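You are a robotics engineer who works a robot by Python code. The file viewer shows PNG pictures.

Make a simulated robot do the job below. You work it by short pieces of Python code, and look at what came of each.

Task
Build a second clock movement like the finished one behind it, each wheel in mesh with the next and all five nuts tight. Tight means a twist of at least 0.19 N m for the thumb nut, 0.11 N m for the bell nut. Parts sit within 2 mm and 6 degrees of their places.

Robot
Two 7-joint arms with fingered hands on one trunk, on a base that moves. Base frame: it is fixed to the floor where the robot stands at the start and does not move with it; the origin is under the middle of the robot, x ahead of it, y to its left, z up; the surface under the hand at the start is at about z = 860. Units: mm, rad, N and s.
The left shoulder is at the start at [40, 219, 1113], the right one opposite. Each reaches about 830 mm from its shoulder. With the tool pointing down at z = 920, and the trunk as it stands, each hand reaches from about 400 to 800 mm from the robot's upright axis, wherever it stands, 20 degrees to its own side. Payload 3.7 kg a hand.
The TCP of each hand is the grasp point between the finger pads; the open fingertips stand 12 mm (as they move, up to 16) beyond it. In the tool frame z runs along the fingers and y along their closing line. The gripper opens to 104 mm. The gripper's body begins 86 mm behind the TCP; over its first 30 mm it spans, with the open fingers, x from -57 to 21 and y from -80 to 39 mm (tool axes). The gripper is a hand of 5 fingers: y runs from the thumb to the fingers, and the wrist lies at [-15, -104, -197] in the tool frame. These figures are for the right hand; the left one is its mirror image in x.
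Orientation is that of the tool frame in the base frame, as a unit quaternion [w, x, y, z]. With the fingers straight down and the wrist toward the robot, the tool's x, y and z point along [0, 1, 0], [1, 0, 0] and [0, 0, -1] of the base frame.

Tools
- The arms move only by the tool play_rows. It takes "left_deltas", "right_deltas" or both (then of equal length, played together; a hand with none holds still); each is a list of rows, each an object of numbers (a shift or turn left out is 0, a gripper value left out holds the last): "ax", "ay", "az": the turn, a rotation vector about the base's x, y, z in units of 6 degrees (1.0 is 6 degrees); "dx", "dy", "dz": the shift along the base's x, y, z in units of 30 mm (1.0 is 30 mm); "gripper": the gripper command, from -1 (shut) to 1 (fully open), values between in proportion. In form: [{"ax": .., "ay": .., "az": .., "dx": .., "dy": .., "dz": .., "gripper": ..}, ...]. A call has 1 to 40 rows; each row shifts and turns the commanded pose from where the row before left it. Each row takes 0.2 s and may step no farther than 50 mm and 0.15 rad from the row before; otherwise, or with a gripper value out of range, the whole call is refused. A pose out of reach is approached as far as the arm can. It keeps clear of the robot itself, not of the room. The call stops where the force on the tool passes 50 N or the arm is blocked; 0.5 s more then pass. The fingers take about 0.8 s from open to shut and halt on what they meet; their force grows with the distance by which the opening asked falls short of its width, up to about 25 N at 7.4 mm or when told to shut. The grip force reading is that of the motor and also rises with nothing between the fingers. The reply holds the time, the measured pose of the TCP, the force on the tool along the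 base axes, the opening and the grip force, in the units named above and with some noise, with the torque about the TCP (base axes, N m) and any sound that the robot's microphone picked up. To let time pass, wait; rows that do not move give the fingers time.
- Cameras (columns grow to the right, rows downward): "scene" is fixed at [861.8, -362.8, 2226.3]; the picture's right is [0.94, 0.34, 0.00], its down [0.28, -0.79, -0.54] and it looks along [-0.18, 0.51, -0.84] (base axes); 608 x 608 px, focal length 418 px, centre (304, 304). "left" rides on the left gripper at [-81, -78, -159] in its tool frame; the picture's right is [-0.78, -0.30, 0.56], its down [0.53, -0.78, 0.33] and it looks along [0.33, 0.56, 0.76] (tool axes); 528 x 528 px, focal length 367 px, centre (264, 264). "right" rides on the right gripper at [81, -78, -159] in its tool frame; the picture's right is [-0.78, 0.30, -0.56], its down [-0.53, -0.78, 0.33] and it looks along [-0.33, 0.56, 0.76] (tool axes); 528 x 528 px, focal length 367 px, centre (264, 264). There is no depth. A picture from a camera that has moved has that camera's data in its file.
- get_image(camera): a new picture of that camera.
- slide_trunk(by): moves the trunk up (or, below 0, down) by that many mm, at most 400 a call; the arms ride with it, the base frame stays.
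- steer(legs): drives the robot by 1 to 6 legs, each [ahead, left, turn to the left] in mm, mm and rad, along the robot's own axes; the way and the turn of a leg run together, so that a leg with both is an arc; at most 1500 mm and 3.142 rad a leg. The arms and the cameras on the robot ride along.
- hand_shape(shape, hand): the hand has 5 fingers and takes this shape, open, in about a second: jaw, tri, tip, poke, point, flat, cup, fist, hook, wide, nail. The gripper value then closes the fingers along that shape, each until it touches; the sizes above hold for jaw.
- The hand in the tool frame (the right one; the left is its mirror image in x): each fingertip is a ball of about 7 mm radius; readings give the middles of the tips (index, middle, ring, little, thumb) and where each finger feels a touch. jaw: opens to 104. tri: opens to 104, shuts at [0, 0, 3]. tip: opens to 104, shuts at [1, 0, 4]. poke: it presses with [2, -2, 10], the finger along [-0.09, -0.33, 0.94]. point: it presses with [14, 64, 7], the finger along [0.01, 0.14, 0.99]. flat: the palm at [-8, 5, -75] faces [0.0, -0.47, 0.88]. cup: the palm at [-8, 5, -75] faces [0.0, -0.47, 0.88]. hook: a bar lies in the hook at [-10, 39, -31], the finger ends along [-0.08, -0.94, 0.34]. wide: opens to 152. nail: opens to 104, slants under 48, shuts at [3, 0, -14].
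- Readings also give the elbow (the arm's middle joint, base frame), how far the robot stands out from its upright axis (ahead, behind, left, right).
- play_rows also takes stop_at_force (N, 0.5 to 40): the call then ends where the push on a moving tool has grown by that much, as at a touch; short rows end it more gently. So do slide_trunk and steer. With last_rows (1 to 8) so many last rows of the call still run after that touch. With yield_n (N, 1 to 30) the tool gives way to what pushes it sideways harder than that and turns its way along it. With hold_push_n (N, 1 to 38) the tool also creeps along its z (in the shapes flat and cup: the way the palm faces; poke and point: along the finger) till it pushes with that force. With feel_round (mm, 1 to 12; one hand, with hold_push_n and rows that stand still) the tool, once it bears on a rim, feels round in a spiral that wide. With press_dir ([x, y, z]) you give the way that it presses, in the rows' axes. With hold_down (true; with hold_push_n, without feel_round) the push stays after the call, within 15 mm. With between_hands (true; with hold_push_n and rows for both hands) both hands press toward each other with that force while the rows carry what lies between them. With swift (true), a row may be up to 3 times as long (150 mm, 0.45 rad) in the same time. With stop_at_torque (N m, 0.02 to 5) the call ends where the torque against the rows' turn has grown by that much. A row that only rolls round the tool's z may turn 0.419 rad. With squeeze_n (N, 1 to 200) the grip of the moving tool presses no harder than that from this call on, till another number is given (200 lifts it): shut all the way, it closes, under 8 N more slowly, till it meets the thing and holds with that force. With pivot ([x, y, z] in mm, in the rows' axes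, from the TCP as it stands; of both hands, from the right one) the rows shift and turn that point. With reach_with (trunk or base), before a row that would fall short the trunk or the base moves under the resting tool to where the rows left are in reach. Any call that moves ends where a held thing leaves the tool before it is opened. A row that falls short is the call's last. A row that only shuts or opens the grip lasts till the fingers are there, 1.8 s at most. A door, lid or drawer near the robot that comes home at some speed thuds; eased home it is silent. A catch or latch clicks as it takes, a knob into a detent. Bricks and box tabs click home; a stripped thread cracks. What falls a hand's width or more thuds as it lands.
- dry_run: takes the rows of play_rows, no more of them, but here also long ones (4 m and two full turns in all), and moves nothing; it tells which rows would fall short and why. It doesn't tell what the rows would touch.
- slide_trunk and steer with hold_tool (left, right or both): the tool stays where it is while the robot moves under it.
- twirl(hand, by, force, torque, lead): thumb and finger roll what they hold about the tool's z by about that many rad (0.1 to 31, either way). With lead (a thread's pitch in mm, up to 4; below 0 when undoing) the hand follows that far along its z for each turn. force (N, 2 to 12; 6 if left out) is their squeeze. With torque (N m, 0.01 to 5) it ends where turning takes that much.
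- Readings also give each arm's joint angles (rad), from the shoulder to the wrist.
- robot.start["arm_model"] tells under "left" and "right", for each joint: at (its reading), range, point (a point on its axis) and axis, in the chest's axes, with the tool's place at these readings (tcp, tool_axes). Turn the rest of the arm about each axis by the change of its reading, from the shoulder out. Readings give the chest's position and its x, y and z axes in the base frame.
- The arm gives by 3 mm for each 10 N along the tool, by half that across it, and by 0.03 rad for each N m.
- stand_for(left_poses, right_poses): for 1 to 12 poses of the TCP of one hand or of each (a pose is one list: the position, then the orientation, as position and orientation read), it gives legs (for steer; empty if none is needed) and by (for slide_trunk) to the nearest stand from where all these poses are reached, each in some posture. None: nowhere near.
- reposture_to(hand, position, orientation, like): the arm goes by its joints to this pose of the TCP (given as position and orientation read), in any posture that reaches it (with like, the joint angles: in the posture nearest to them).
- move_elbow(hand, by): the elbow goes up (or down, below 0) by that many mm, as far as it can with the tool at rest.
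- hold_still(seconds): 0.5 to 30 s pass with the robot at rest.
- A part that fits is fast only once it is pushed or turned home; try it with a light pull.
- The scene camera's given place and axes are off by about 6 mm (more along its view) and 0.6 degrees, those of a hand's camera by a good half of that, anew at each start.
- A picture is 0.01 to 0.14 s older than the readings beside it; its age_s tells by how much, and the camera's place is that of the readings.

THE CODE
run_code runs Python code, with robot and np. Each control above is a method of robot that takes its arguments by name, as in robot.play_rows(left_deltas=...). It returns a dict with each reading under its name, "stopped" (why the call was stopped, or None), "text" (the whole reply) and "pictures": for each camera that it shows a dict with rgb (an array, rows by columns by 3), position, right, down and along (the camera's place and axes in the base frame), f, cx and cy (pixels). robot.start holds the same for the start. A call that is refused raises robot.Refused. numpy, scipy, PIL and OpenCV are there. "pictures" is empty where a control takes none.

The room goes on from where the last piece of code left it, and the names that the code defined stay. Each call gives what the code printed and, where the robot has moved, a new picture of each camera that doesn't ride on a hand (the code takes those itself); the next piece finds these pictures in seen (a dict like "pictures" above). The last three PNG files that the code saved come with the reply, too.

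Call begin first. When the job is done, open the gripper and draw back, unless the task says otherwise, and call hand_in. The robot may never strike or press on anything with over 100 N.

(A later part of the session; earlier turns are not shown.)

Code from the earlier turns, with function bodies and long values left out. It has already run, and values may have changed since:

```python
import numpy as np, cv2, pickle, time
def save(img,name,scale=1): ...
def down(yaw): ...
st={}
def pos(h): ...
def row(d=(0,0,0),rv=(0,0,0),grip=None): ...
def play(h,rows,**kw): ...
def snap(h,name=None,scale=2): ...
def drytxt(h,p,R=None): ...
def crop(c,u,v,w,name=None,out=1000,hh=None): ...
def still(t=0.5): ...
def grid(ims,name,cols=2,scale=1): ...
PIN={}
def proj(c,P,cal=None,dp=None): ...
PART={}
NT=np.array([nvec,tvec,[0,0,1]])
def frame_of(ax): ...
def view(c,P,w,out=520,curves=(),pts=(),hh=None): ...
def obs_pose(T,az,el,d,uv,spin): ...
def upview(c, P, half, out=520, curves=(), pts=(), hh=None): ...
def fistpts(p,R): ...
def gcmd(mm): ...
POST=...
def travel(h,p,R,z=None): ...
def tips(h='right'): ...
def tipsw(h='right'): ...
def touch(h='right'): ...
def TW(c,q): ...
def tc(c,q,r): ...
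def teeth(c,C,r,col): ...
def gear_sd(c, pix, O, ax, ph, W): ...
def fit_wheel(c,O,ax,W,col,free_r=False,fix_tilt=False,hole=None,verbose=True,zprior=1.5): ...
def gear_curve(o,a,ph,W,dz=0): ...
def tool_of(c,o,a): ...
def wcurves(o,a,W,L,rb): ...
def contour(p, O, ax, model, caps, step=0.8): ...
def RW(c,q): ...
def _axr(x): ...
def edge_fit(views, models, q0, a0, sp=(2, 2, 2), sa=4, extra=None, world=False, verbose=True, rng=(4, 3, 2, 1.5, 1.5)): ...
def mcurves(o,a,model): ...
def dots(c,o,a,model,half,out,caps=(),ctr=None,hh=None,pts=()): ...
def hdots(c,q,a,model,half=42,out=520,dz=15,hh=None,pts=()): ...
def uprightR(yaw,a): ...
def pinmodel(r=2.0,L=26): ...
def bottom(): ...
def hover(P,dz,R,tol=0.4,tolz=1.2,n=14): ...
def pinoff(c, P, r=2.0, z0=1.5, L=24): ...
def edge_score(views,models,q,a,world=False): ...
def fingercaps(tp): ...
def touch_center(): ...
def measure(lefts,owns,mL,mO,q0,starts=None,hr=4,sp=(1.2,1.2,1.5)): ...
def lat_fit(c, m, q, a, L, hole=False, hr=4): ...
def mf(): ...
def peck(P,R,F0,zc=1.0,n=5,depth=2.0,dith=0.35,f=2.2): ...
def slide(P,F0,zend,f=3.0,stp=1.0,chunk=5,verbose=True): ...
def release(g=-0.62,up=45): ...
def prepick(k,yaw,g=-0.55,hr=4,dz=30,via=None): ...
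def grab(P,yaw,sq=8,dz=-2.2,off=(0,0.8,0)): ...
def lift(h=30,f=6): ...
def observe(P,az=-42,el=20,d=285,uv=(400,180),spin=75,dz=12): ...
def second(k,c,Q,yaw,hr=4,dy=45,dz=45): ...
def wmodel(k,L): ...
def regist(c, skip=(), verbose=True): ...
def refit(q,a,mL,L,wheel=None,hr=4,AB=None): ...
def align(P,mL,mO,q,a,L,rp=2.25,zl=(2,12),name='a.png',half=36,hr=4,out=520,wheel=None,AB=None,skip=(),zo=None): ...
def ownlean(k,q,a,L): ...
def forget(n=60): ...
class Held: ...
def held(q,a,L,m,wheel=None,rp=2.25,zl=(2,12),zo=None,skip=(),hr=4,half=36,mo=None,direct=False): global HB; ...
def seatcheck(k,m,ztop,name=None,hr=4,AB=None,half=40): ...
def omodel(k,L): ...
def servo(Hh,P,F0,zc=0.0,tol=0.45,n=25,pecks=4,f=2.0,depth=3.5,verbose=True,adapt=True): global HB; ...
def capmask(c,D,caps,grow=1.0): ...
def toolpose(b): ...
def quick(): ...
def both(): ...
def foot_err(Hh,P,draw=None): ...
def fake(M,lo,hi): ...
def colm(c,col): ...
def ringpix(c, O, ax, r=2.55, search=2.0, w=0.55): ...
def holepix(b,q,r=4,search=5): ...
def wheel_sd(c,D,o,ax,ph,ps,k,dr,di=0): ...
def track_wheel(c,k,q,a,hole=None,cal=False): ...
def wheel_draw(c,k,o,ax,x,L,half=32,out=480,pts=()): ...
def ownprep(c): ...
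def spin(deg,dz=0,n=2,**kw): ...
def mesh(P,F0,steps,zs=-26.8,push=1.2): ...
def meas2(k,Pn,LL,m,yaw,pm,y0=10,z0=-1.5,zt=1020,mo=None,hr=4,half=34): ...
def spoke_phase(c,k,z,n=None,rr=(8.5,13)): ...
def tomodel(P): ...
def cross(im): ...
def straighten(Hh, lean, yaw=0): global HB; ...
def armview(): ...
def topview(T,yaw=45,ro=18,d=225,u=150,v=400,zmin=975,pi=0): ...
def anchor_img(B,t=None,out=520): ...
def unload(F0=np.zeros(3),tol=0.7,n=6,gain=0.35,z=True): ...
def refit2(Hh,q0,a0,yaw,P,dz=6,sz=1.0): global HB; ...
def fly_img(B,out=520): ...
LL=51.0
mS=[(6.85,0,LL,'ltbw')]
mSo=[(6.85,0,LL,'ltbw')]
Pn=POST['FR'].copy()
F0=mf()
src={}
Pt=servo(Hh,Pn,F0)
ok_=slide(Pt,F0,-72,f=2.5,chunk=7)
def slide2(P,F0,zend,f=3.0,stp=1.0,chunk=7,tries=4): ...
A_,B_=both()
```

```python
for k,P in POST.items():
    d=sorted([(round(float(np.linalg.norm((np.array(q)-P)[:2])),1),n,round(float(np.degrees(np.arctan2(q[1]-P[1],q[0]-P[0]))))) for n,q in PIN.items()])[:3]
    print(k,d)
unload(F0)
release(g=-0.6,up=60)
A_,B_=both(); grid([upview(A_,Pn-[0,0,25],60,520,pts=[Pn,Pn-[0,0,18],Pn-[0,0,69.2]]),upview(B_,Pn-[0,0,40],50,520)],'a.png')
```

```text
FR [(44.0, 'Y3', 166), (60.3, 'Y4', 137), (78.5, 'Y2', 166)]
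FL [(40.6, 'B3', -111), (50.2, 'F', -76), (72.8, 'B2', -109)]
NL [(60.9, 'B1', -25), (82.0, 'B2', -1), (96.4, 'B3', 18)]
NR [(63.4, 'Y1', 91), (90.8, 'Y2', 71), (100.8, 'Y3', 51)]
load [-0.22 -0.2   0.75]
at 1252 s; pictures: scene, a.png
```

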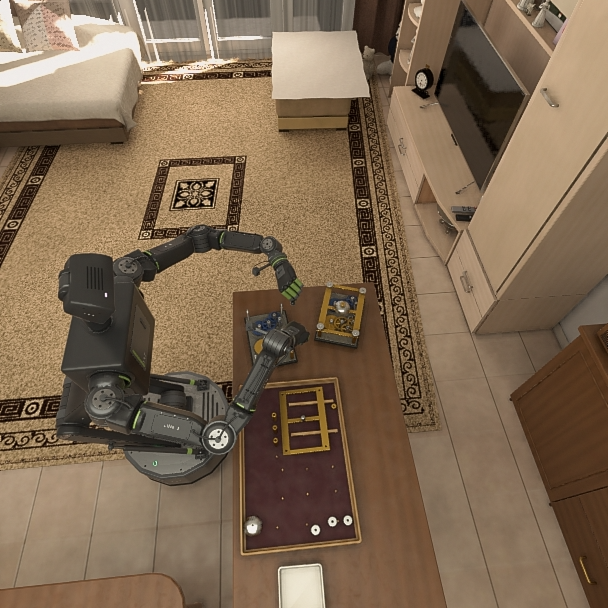

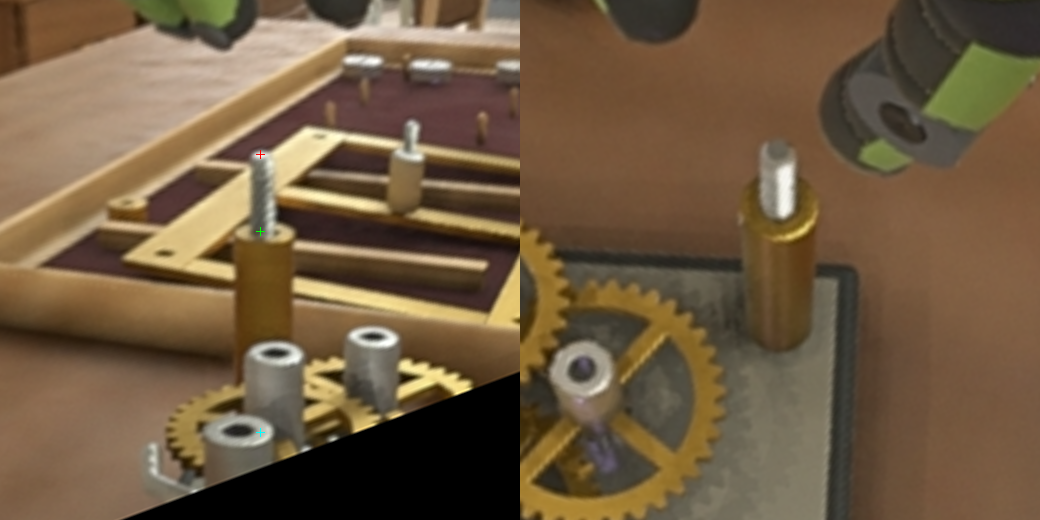

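```python
print({k:PART[k] for k in PART if k[0] in 'SN'})
k='S3'; c,Q=prepick(k,25,g=-0.48,hr=5); P,c2=second(k,c,Q,25,hr=5)
grid([view(c,P,50,480,pts=[P]),view(c2,P,50,480,pts=[P])],'a.png')
for kk in ['FL','NL','NR']:
  for az in (-45,):
    p,R,C=obs_pose(POST[kk]+[0,0,15],az,12,290,(400,180),75); fp=fistpts(p,R)
    print(kk,az,(NT@p).round(),fp[:,2].min(),drytxt('left',p,R)[:100])
```

```text
{'S1': array([645.86,  12.67, 917.22]), 'S2': array([662.6 , -23.67, 917.2 ]), 'S3': array([679.69, -59.94, 917.41]), 'S4': array([696.34, -95.74, 917.38]), 'N1': array([ 875.06, -246.22,  876.5 ]), 'N2': array([ 913.91, -209.63,  876.65]), 'N3': array([ 955.  , -191.71,  876.44]), 'STUD': array([733.04,  43.19, 904.18])}
goto off [-1.49  0.34 -2.91] 0.3737966755712865
seen at [678.75 -59.47 917.41] diff [-0.94  0.47  0.  ]
two views [678.13 -59.11 919.03] [[0.3, -0.3], [-0.4, 0.0]]
FL -45 [ 686.  270. 1031.] 992.986521909018 every row is in reach
NL -45 [ 562.  254. 1031.] 992.986521909018 every row is in reach
NR -45 [ 585.   70. 1031.] 992.986521909018 every row is in reach
at 1263 s; pictures: scene, a.png
```

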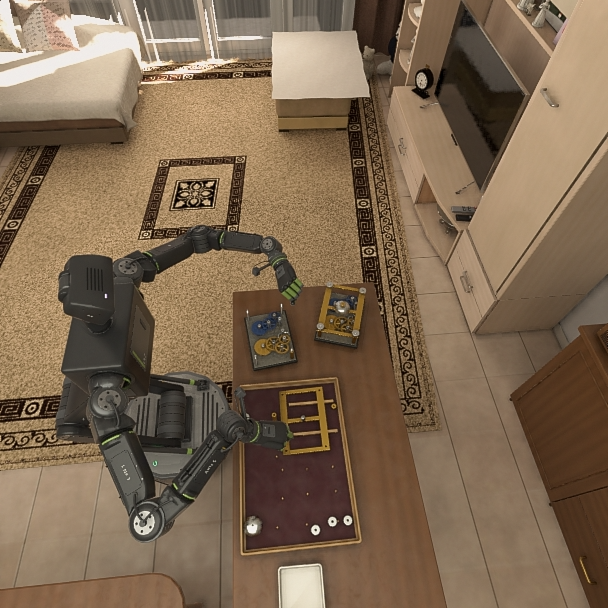

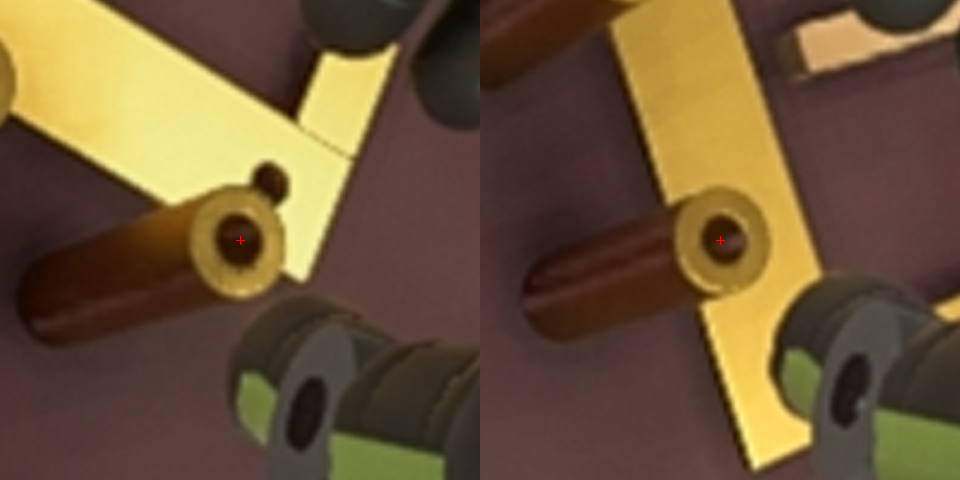

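```python
Pn=POST['FL']; observe(Pn,az=-45,el=12,d=290,dz=15,spin=75)
P=np.array([678.9,-59.5,917.2])
c=grab(P,25,sq=9,dz=-3); lift(30); lift(50)
c2=snap('right'); grid([view(c,P,60,480,pts=[P]),view(c2,pos('right'),60,480)],'a.png')
```

```text
observer [ 686.  270. 1031.] minz 993 posts 135 axis 101 every row is in reach
goto off [ 2.27 -2.56 -0.06] 0.2035751990944302
err [-0.03 -0.34  0.2 ]
gap 7.9 gf 6.8 [[5.4, 5.0, 4.2], [-4.5, 5.2, 3.2], None, None, [0.6, -7.0, 3.3]] [0.35 0.06] [ 0.04 -0.13  0.07]
lifted [679.7 -61.3 943. ] [0.05 0.19 0.06] [[4.9, 4.2, 2.4], [-5.5, 5.4, 4.0], None, None, [0.9, -7.0, 3.3]] gf 8.5
lifted [679.1 -59.2 994.7] [-0.27  0.14 -0.34] [[5.5, 5.5, 3.8], [-5.9, 5.3, 4.6], None, None, [-0.9, -7.3, 3.0]] gf 9.0
at 1286 s; pictures: scene, a.png
```

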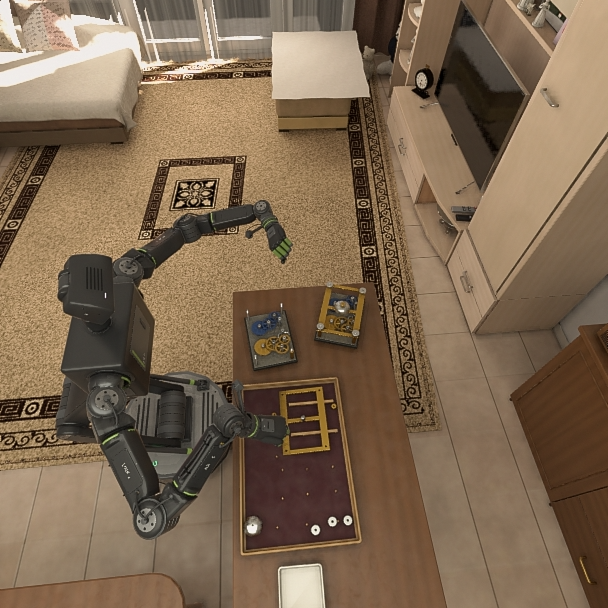

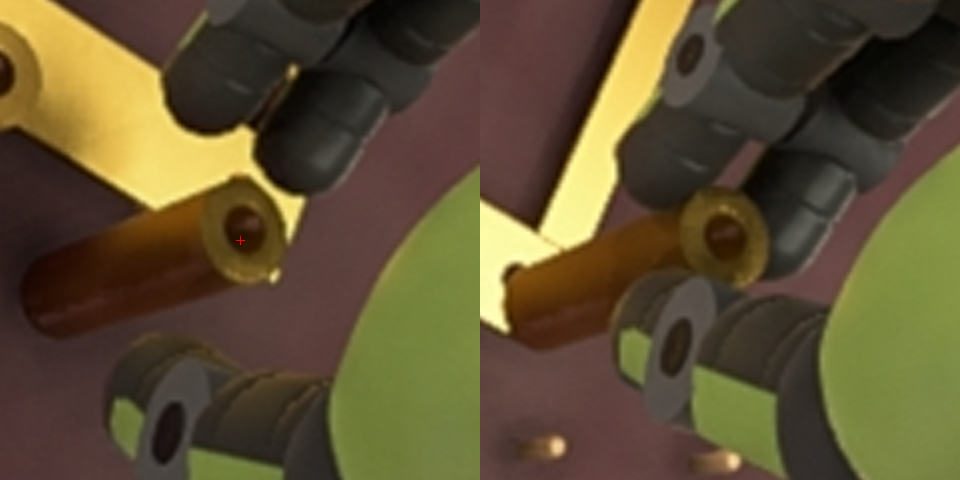

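```python
q,a=meas2('S',Pn,LL,mS,80,Pn+[0,-5,75],y0=25,z0=-3,zt=1035,mo=mSo,hr=5); print(q,a)
```

```text
score 1.285 top [-0.83  0.95 -1.5 ] lean [-1.6   0.68]
score 1.285 top [-0.84  0.96 -1.49] lean [-1.61  0.69]
[-0.83  0.95 -1.5 ] [-0.03  0.01 -1.  ]
at 1296 s; pictures: scene, a.png
```

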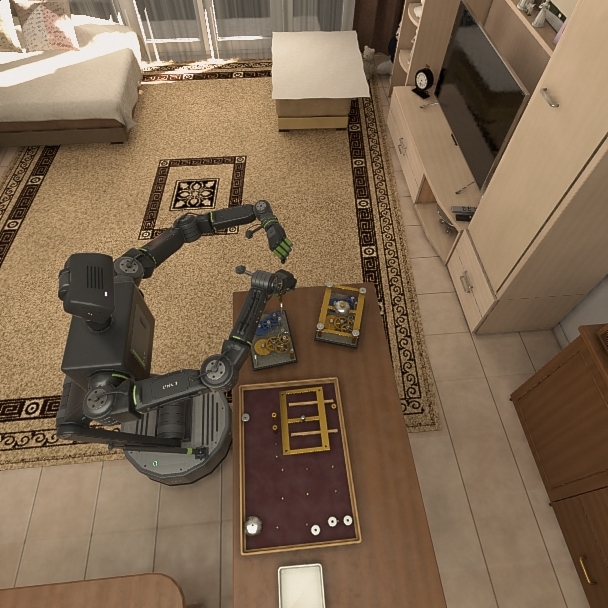

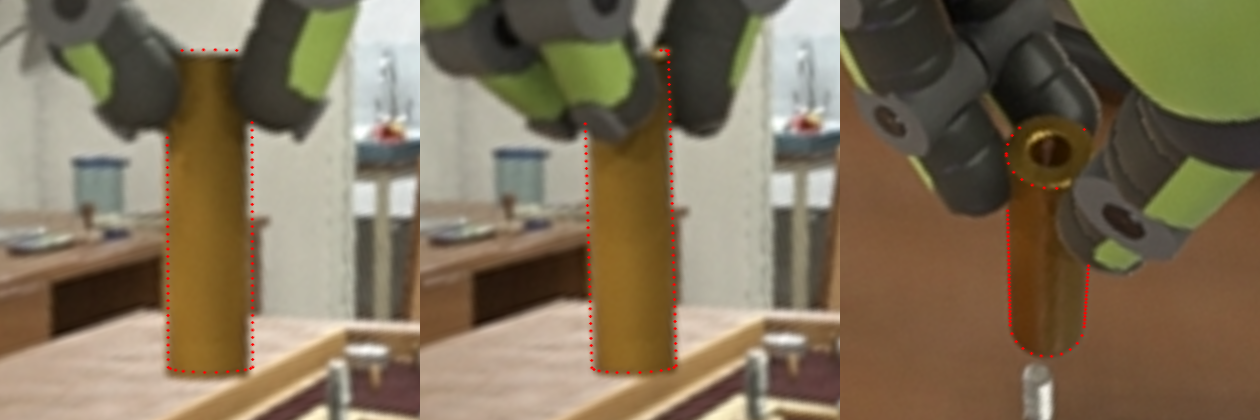

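```python
Hh=held(q,a,LL,mS,None,rp=3.0,half=30,mo=mSo,zo=(14,40),zl=(2,15),hr=5,direct=True)
print(hover(Pn,7,uprightR(80,a),tol=1,n=3)); still(); F0=mf(); print(F0)
print(foot_err(Hh,Pn,'a.png'))
```

```text
[-0.17 -0.87 -0.74]
[-0.13 -0.25 -0.28]
(array([-0.25, -0.11]), array([ 0.26, -0.05]), np.float64(7.57057671241364), array([0.68, 0.59]))
at 1297 s; pictures: scene, a.png
```

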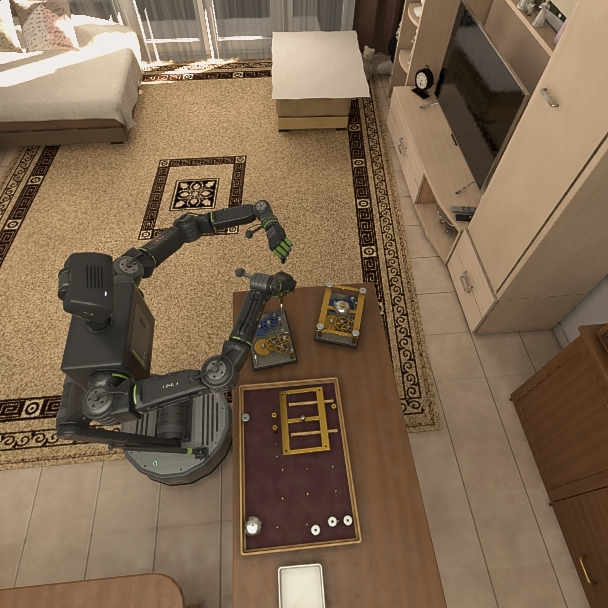

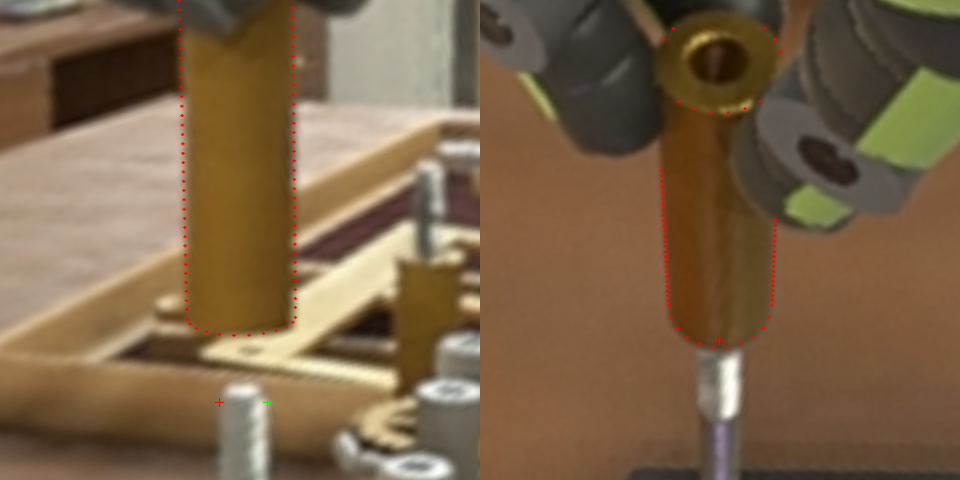

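```python
Pt=servo(Hh,Pn,F0); print(Pt)
if Pt is not None:
    print(slide2(Pt,F0,-72,f=3,tries=6),pos('right'))
A_,B_=both(); grid([upview(A_,Pn-[0,0,25],60,520,pts=[Pn,Pn-[0,0,69.2]]),upview(B_,Pn-[0,0,40],50,520)],'a.png')
```

```text
0 e [-0.27 -0.12] z 7.5 lean [0.66 0.56]
1 e [0.1  0.06] z 4.5 lean [0.82 0.55]
2 e [0.8  0.84] z 3.5 lean [0.41 0.4 ]
3 e [0.29 1.18] z 1.3 lean [-0.05  0.45]
4 e [ 0.51 -0.19] z 1.5 lean [-0.25  0.45]
5 e [0.27 0.41] z 1.2 lean [-0.32  0.65]
6 e [0.39 0.51] z 1.1 lean [-0.12  0.82]
7 e [ 0.03 -0.73] z 3.1 lean [-0.39  0.41]
8 e [ 0.37 -0.15] z 0.5 lean [-0.26  0.67]
peck to [-1.87 -0.15] z -1.8 F [ 0.26  0.34 -0.47] stop
  more [-0.07 -0.25] z -2.4 F [ 0.26  0.04 -0.22] 
9 e [ 0.56 -1.54] z 2.5 lean [-0.89  0.74]
10 e [-0.38 -0.19] z 2.3 lean [-0.42  1.17]
peck to [0.38 2.19] z -3.3 F [ 0.02 -0.38 -0.37] 
[523.81 393.72 952.  ]
slide [ 0.18  0.49 -9.86] F [ 0.36  0.06 -0.35] 
slide [  0.28  -0.81 -16.46] F [ 0.3  -0.03 -0.38] 
slide [ -0.12   0.09 -24.56] F [ 0.25 -0.14 -0.44] 
slide [  0.58   0.49 -31.46] F [ 0.23  0.24 -0.12] 
slide [ -2.62  -0.11 -38.66] F [ 0.16  0.52 -0.07] 
slide [  0.18   0.59 -45.16] F [ 0.18  0.51 -0.29] 
slide [  0.08   0.99 -50.06] F [-0.65  0.27 -0.28] stop
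slide [  1.38  -0.31 -57.56] F [-1.25  2.14  0.8 ] 
slide [  0.38   0.99 -63.26] F [-0.35 -0.31 -0.37] 
slide [  0.08   0.39 -70.76] F [-0.62  1.98  1.76] 
slide [ -0.02   0.6  -70.66] F [-0.01  0.54  1.44] stop
bears [523.  393.5 930.8]
at 1340 s; pictures: scene, a.png
```

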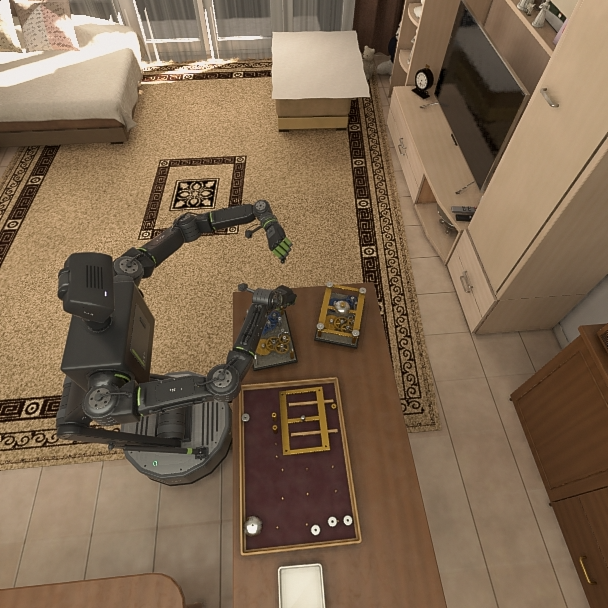

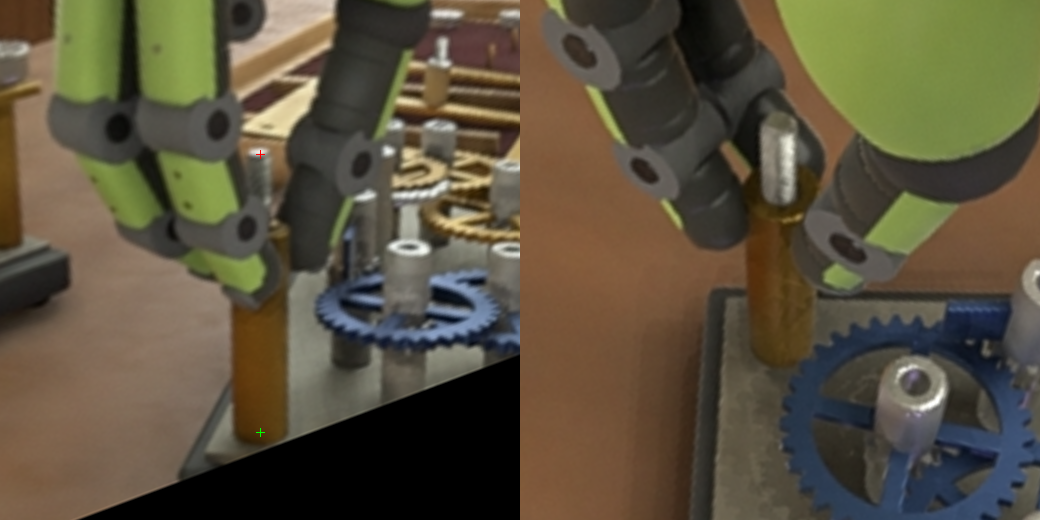

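```python
unload(F0); release(g=-0.64,up=70)
A_,B_=both(); i1=upview(A_,Pn-[0,0,25],60,480,pts=[Pn,Pn-[0,0,18],Pn-[0,0,69.2]])
k='S2'; c,Q=prepick(k,25,g=-0.48,hr=5); P,c2=second(k,c,Q,25,hr=5)
grid([i1,view(c,P,50,480,pts=[P]),view(c2,P,50,480,pts=[P])],'a.png',3)
```

```text
load [-0.37  0.36  0.55]
goto off [3.2  2.17 2.3 ] 0.25640599569416533
goto off [-3.4  -1.13 -3.1 ] 0.362579703561517
seen at [661.7  -24.07 917.2 ] diff [-0.9 -0.4  0. ]
two views [659.73 -23.   921.97] [[0.9, -0.9], [-1.2, 0.1]]
goto off [ 2.57 -2.1  -0.77] 0.23853062084054627
at 1362 s; pictures: scene, a.png
```

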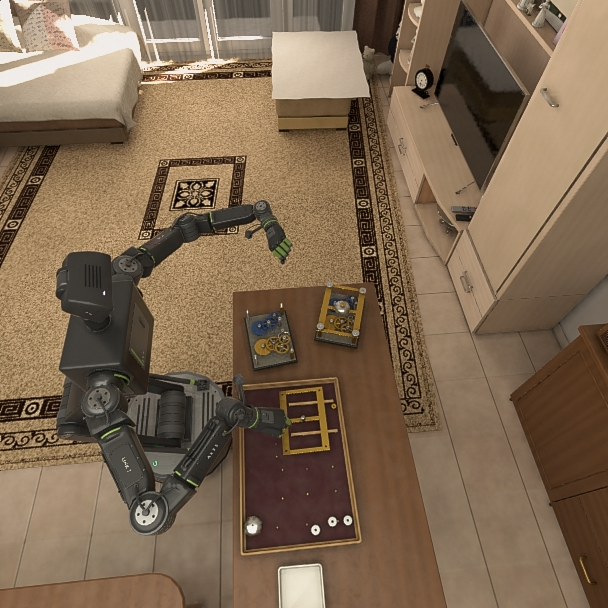

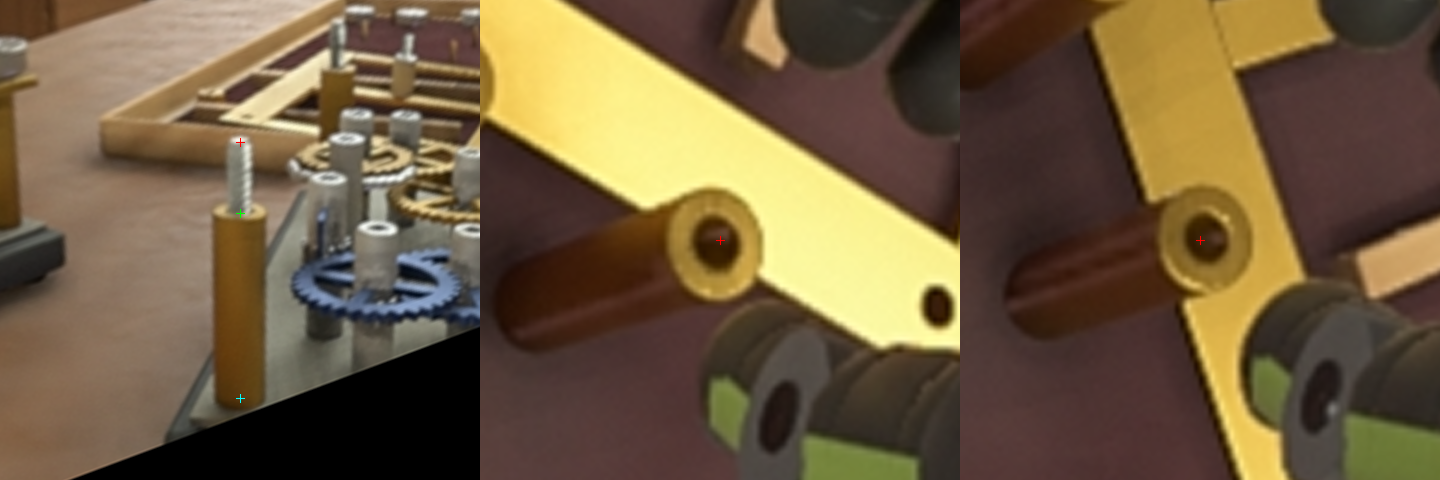

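```python
Pn=POST['NL']; observe(Pn,az=-45,el=12,d=290,dz=15,spin=75)
P=np.array([661.9,-23.8,917.2])
c=grab(P,25,sq=9,dz=-3); lift(30); lift(50)
c2=snap('right'); grid([view(c,P,60,480,pts=[P]),view(c2,pos('right'),60,480)],'a.png')
for y in (25,50,80,90):
    for z in (75,-22): print(y,z,drytxt('right',Pn+[0,0,z],down(y))[:150])
```

```text
observer [ 562.  254. 1031.] minz 993 posts 135 axis 101 every row is in reach
goto off [ 2.84  0.68 -1.06] 0.13565641887155877
err [0.07 0.16 0.4 ]
gap 8.3 gf 9.3 [[3.8, 4.5, 4.1], [-5.7, 6.4, 2.7], None, None, [-0.5, -4.9, 2.0]] [-1.77  1.36] [ 0.   -0.04 -0.02]
lifted [661.  -25.5 944.3] [-0.33  0.43 -0.43] [[5.0, 4.2, 4.2], [-7.1, 6.4, 2.8], None, None, [-1.4, -5.7, 1.3]] gf 9.1
lifted [661.8 -23.8 993. ] [ 0.06  0.07 -0.54] [[3.6, 3.9, 4.4], [-5.9, 5.8, 2.9], None, None, [-0.9, -5.3, 3.0]] gf 5.9
25 75 every row is in reach
25 -22 every row is in reach
50 75 every row is in reach
50 -22 every row is in reach
80 75 every row is in reach
80 -22 every row is in reach
90 75 every row is in reach
90 -22 every row is in reach
at 1382 s; pictures: scene, a.png
```

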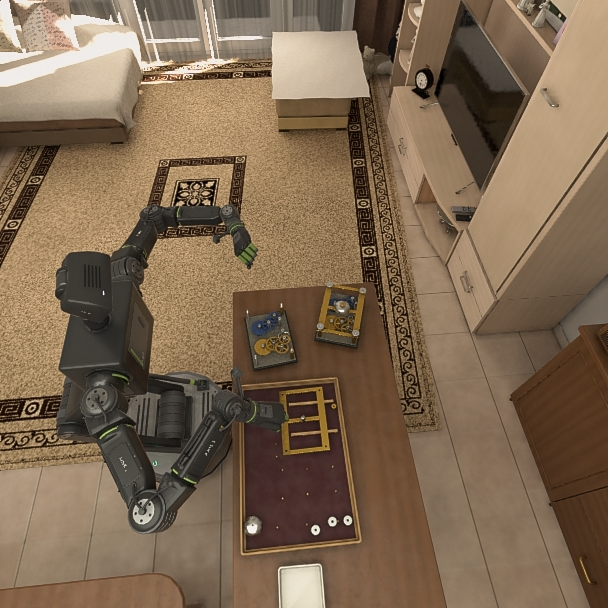

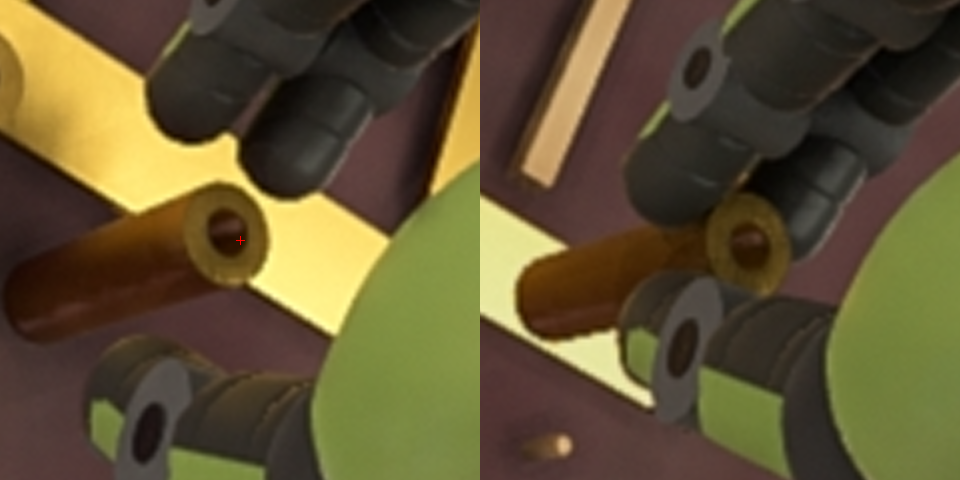

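```python
q,a=meas2('S',Pn,LL,mS,80,Pn+[0,-5,75],y0=25,z0=-3,zt=1035,mo=mSo,hr=5); print(q,a)
Hh=held(q,a,LL,mS,None,rp=3.0,half=30,mo=mSo,zo=(14,40),zl=(2,15),hr=5,direct=True)
print(hover(Pn,9,uprightR(80,a),tol=1,n=3)); still(); F0=mf(); print(F0)
print(foot_err(Hh,Pn,'b.png'))
```

```text
goto off [ 1.64 -0.1   3.  ] 0.14681555655397968
score 1.438 top [-2.15  1.76 -1.71] lean [0.57 0.21]
score 1.437 top [-2.14  1.76 -1.72] lean [0.59 0.18]
[-2.15  1.76 -1.71] [ 0.01  0.   -1.  ]
[-0.36 -0.33  0.31]
[-0.33 -0.11 -0.81]
(array([-0.17, -0.76]), array([0.67, 0.55]), np.float64(7.848361790596186), array([0.68, 0.21]))
at 1392 s; pictures: scene, a.png, b.png
```

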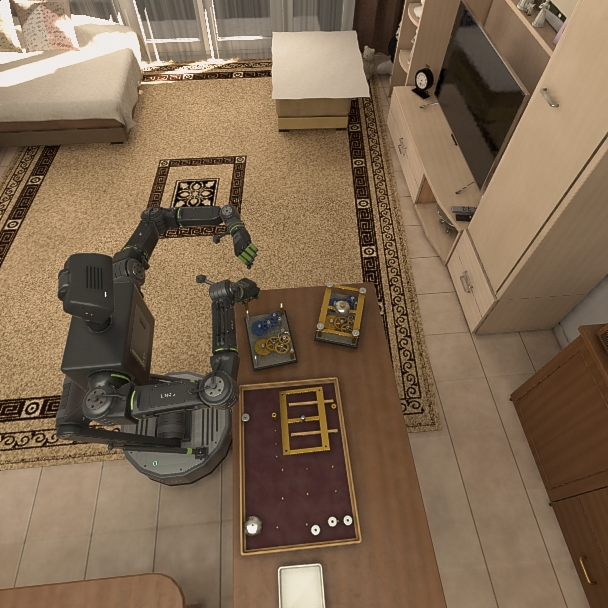

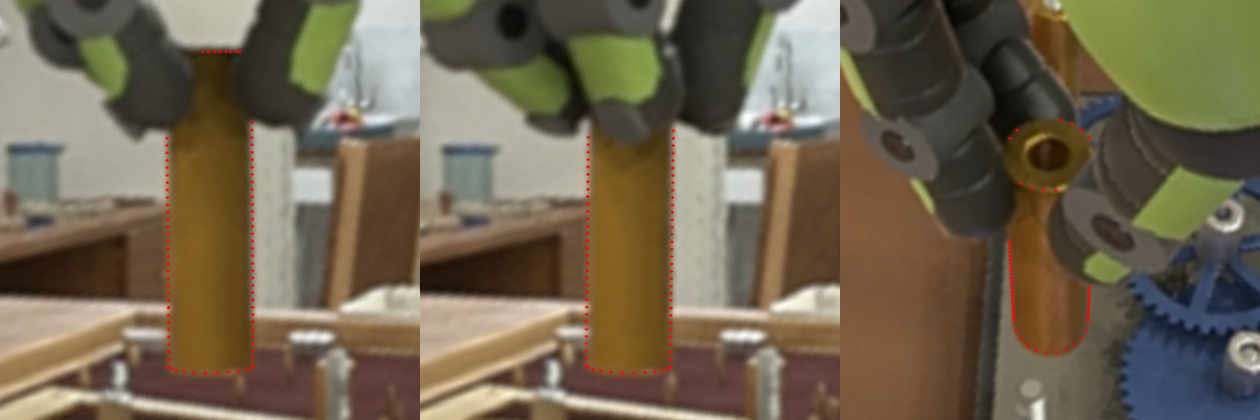

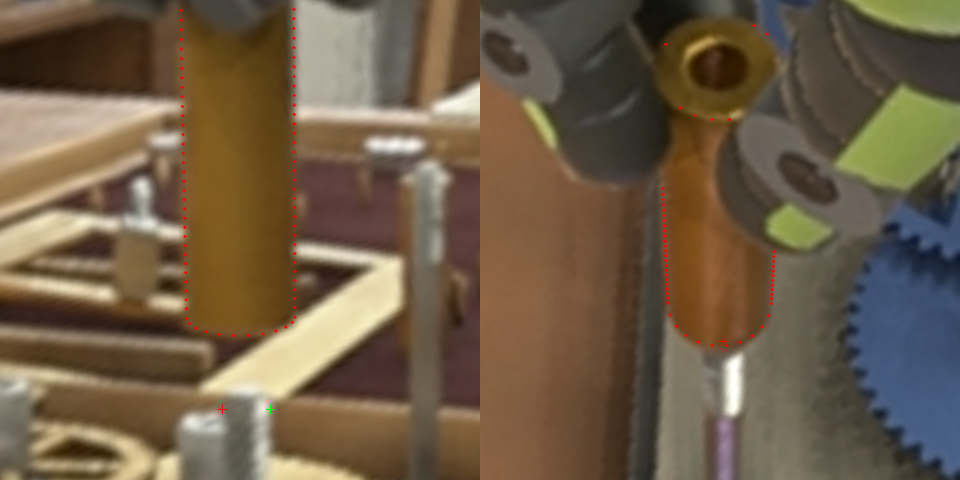

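```python
Hh.zl=(1,5)
Pt=servo(Hh,Pn,F0,tol=0.55); print(Pt)
if Pt is not None:
    print(slide2(Pt,F0,-72,f=3,tries=6),pos('right'))
A_,B_=both(); grid([upview(A_,Pn-[0,0,25],60,520,pts=[Pn,Pn-[0,0,69.2]]),upview(B_,Pn-[0,0,40],50,520)],'a.png')
```

```text
0 e [-0.18 -0.81] z 7.9 lean [0.65 0.18]
1 e [ 0.31 -1.02] z 4.7 lean [0.5  0.35]
2 e [-0.71  0.02] z 3.1 lean [0.49 0.29]
3 e [0.09 0.31] z 2.8 lean [0.6  0.33]
peck to [1.71 0.09] z -4.5 F [0.39 0.14 0.43] 
[416.31 327.25 952.  ]
slide [ -2.29   0.69 -11.11] F [ 0.53 -0.04  0.55] 
slide [ -0.19  -1.21 -18.11] F [0.19 0.41 0.05] 
slide [  1.31   2.19 -25.41] F [ 0.23 -0.15  0.8 ] 
slide [  1.11  -0.51 -31.51] F [0.07 0.35 0.53] 
slide [  0.51  -1.31 -38.91] F [0.1  0.72 0.11] 
slide [  1.21  -0.21 -45.01] F [-0.64  0.89  0.22] 
slide [ -0.59   0.99 -52.91] F [ 0.51 -0.31  0.02] 
slide [  0.32  -1.92 -60.41] F [0.76 1.11 0.28] 
slide [ -0.59  -1.11 -66.81] F [ 0.5  -0.13  0.39] 
slide [  0.41  -0.72 -70.31] F [ 2.57 -1.69  1.42] stop
bears [414.4 325.3 931. ]
at 1421 s; pictures: scene, a.png
```

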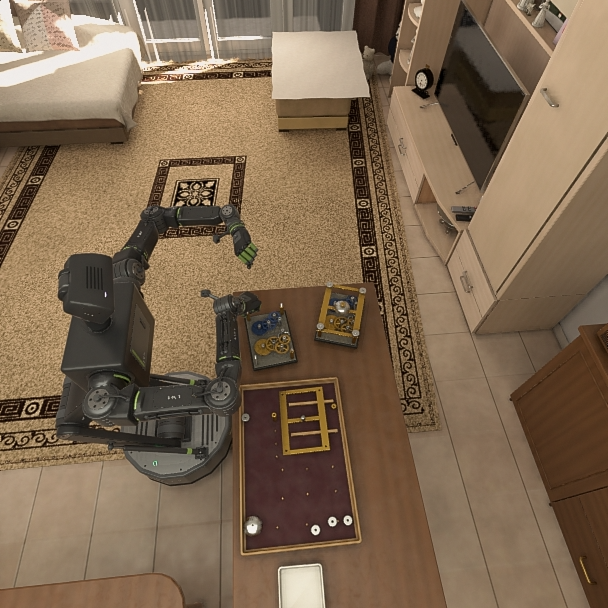

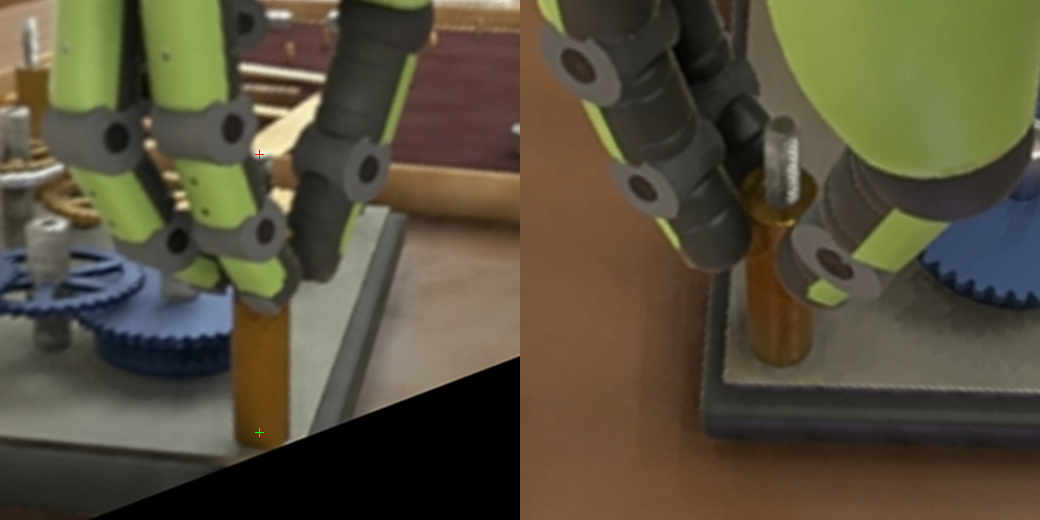

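```python
unload(F0); release(g=-0.62,up=70)
A_,B_=both(); i1=upview(A_,Pn-[0,0,25],60,480,pts=[Pn,Pn-[0,0,18],Pn-[0,0,69.2]])
k='S1'; c,Q=prepick(k,25,g=-0.48,hr=5)
grid([i1,view(c,Q,50,480,pts=[Q])],'a.png',2)
```

```text
load [ 0.04 -0.02 -0.04]
seen at [644.16  13.64 917.22] diff [-1.7   0.97  0.  ]
at 1438 s; pictures: scene, a.png
```

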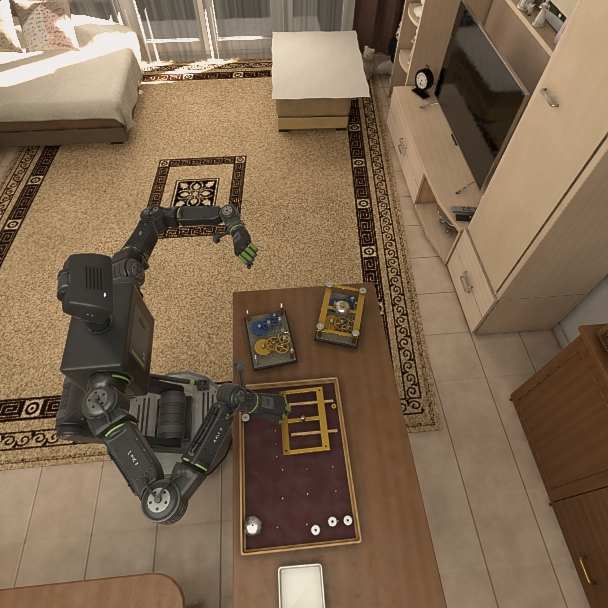

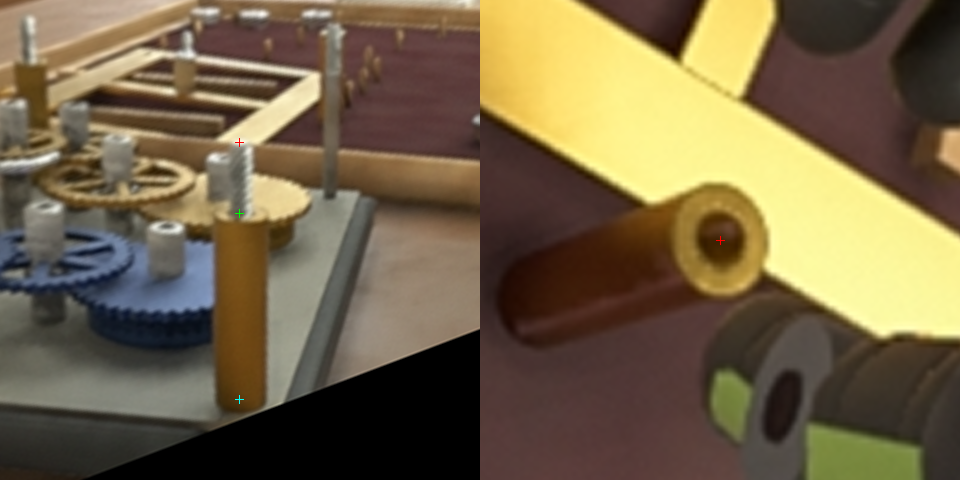

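```python
Pn=POST['NR']; observe(Pn,az=-45,el=12,d=290,dz=15,spin=75)
P=np.array([644.8,13.2,917.2])
c=grab(P,25,sq=9,dz=-3); lift(30); lift(50)
assert st['right_finger_gap']>5
q,a=meas2('S',Pn,LL,mS,80,Pn+[0,-5,75],y0=25,z0=-3,zt=1035,mo=mSo,hr=5); print(q,a)
Hh=held(q,a,LL,mS,None,rp=3.0,half=30,mo=mSo,zo=(14,40),zl=(2,15),hr=5,direct=True)
print(hover(Pn,10,uprightR(80,a),tol=1,n=3)); still(); F0=mf(); print(F0)
print(foot_err(Hh,Pn,'b.png'))
```

```text
observer [ 585.   70. 1031.] minz 993 posts 66 axis 101 every row is in reach
goto off [ 2.52 -0.94 -1.56] 0.23529972928734622
goto off [-1.37  1.34 -2.9 ] 0.35979810046343774
err [-0.23 -0.24 -0.2 ]
gap 6.2 gf 9.1 [[4.3, 4.6, 3.9], [-6.2, 7.2, 2.4], None, None, [-1.6, -5.4, 2.5]] [-2.02  1.59] [-0.01 -0.03  0.11]
lifted [645.4  12.1 945.2] [ 0.27 -0.09 -0.65] [[4.0, 4.0, 4.7], [-5.9, 6.5, 3.5], None, None, [-1.4, -5.0, 2.1]] gf 9.4
lifted [644.5  10.8 993.2] [-0.03  0.29 -0.48] [[3.9, 3.3, 3.8], [-5.6, 6.6, 4.2], None, None, [-0.8, -5.5, 2.8]] gf 8.5
Traceback (most recent call last):
  File "code140", line 4, in <module>
    assert st['right_finger_gap']>5
           ^^^^^^^^^^^^^^^^^^^^^^^^
AssertionError
at 1460 s; pictures: scene
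```

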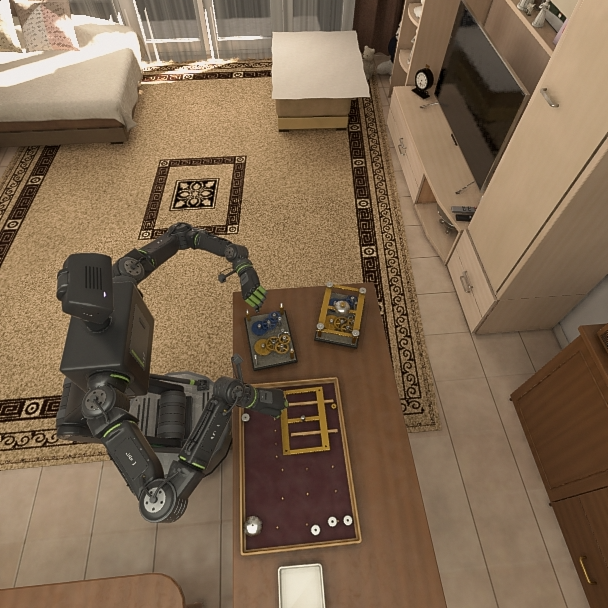

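```python
still(); print(st['right_finger_gap'],st['right_touch'],mf())
c2=snap('right'); grid([view(c,P,60,480,pts=[P]),view(c2,pos('right'),60,480)],'a.png')
```

```text
4.5 [[4.4, 3.4, 3.5], [-6.0, 7.3, 3.9], None, None, [-1.4, -4.7, 3.2]] [ 0.23 -0.32 -0.52]
at 1460 s; pictures: scene, a.png
```

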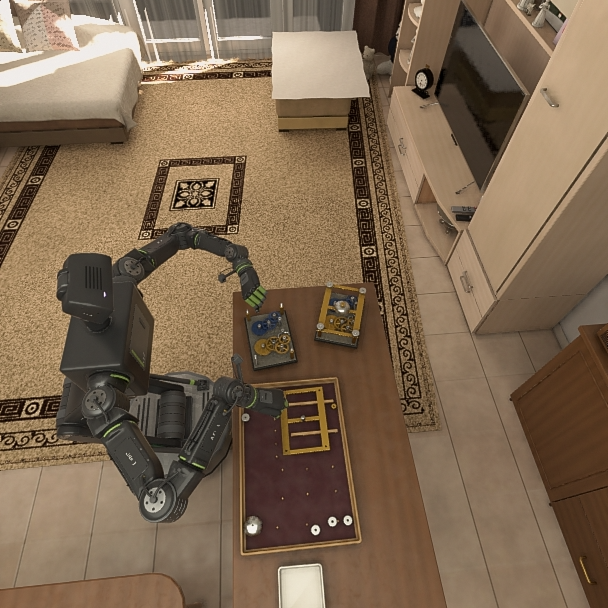

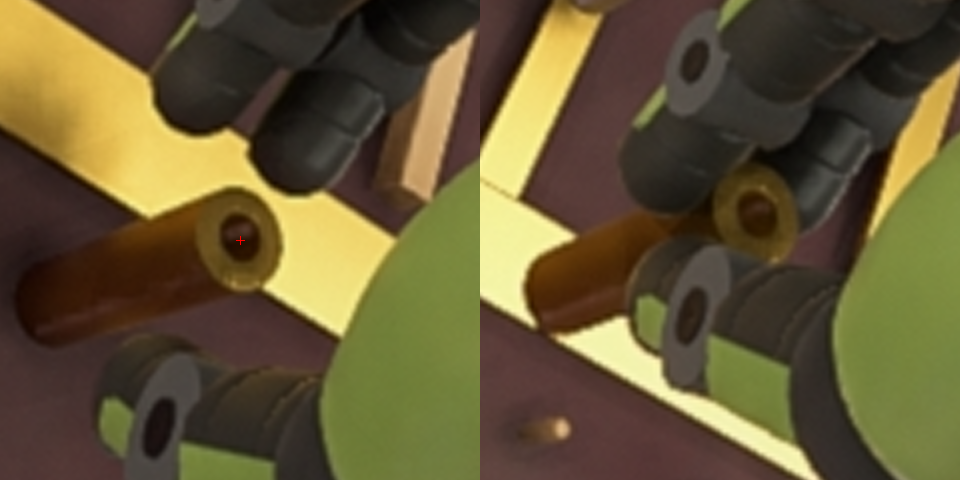

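```python
q,a=meas2('S',Pn,LL,mS,80,Pn+[0,-5,78],y0=25,z0=-3,zt=1035,mo=mSo,hr=5); print(q,a,st['right_finger_gap'],st['right_touch'])
```

```text
goto off [0.7 3.6 2.7] 0.16203641359563942
goto off [-1.48 -3.72 -2.8 ] 0.5878558430963949
score 1.418 top [-2.56  2.45 -1.56] lean [0.83 1.43]
score 1.418 top [-2.55  2.45 -1.57] lean [0.84 1.43]
[-2.56  2.45 -1.56] [ 0.01  0.02 -1.  ] 6.0 [[4.1, 3.4, 4.4], [-6.1, 7.0, 2.4], None, None, [-0.5, -5.7, 2.6]]
at 1467 s; pictures: scene, a.png
```

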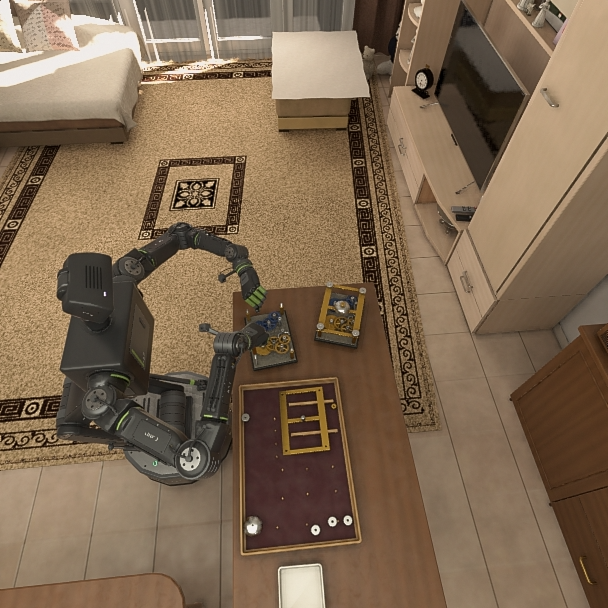

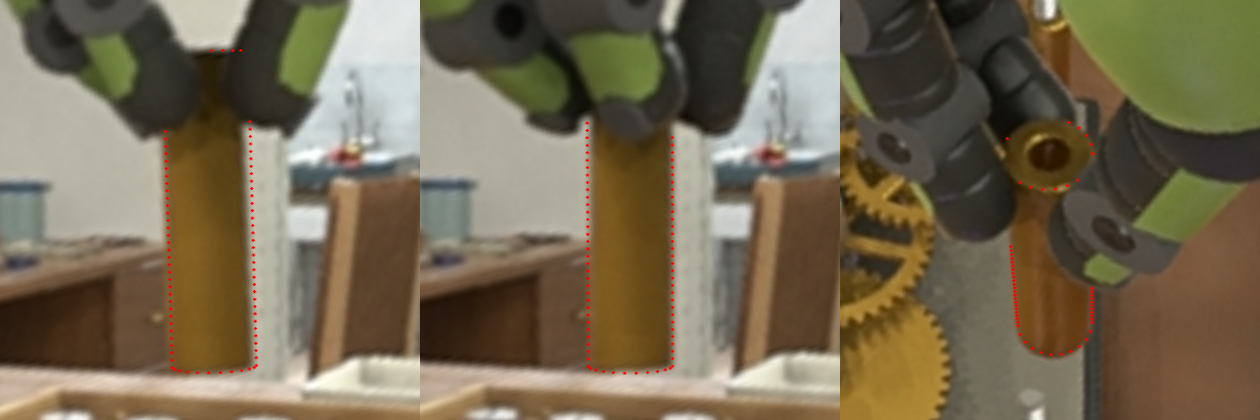

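```python
Hh=held(q,a,LL,mS,None,rp=3.0,half=30,mo=mSo,zo=(14,40),zl=(2,15),hr=5,direct=True)
print(hover(Pn,9,uprightR(80,a),tol=1,n=3)); still(); F0=mf(); print(F0)
print(foot_err(Hh,Pn,'b.png'))
```

```text
[-0.19  0.29 -0.19]
[-0.34 -0.13 -0.15]
(array([ 0.08, -0.51]), array([0.3 , 0.47]), np.float64(8.136966565721423), array([-0.01, -0.69]))
at 1469 s; pictures: scene, b.png
```

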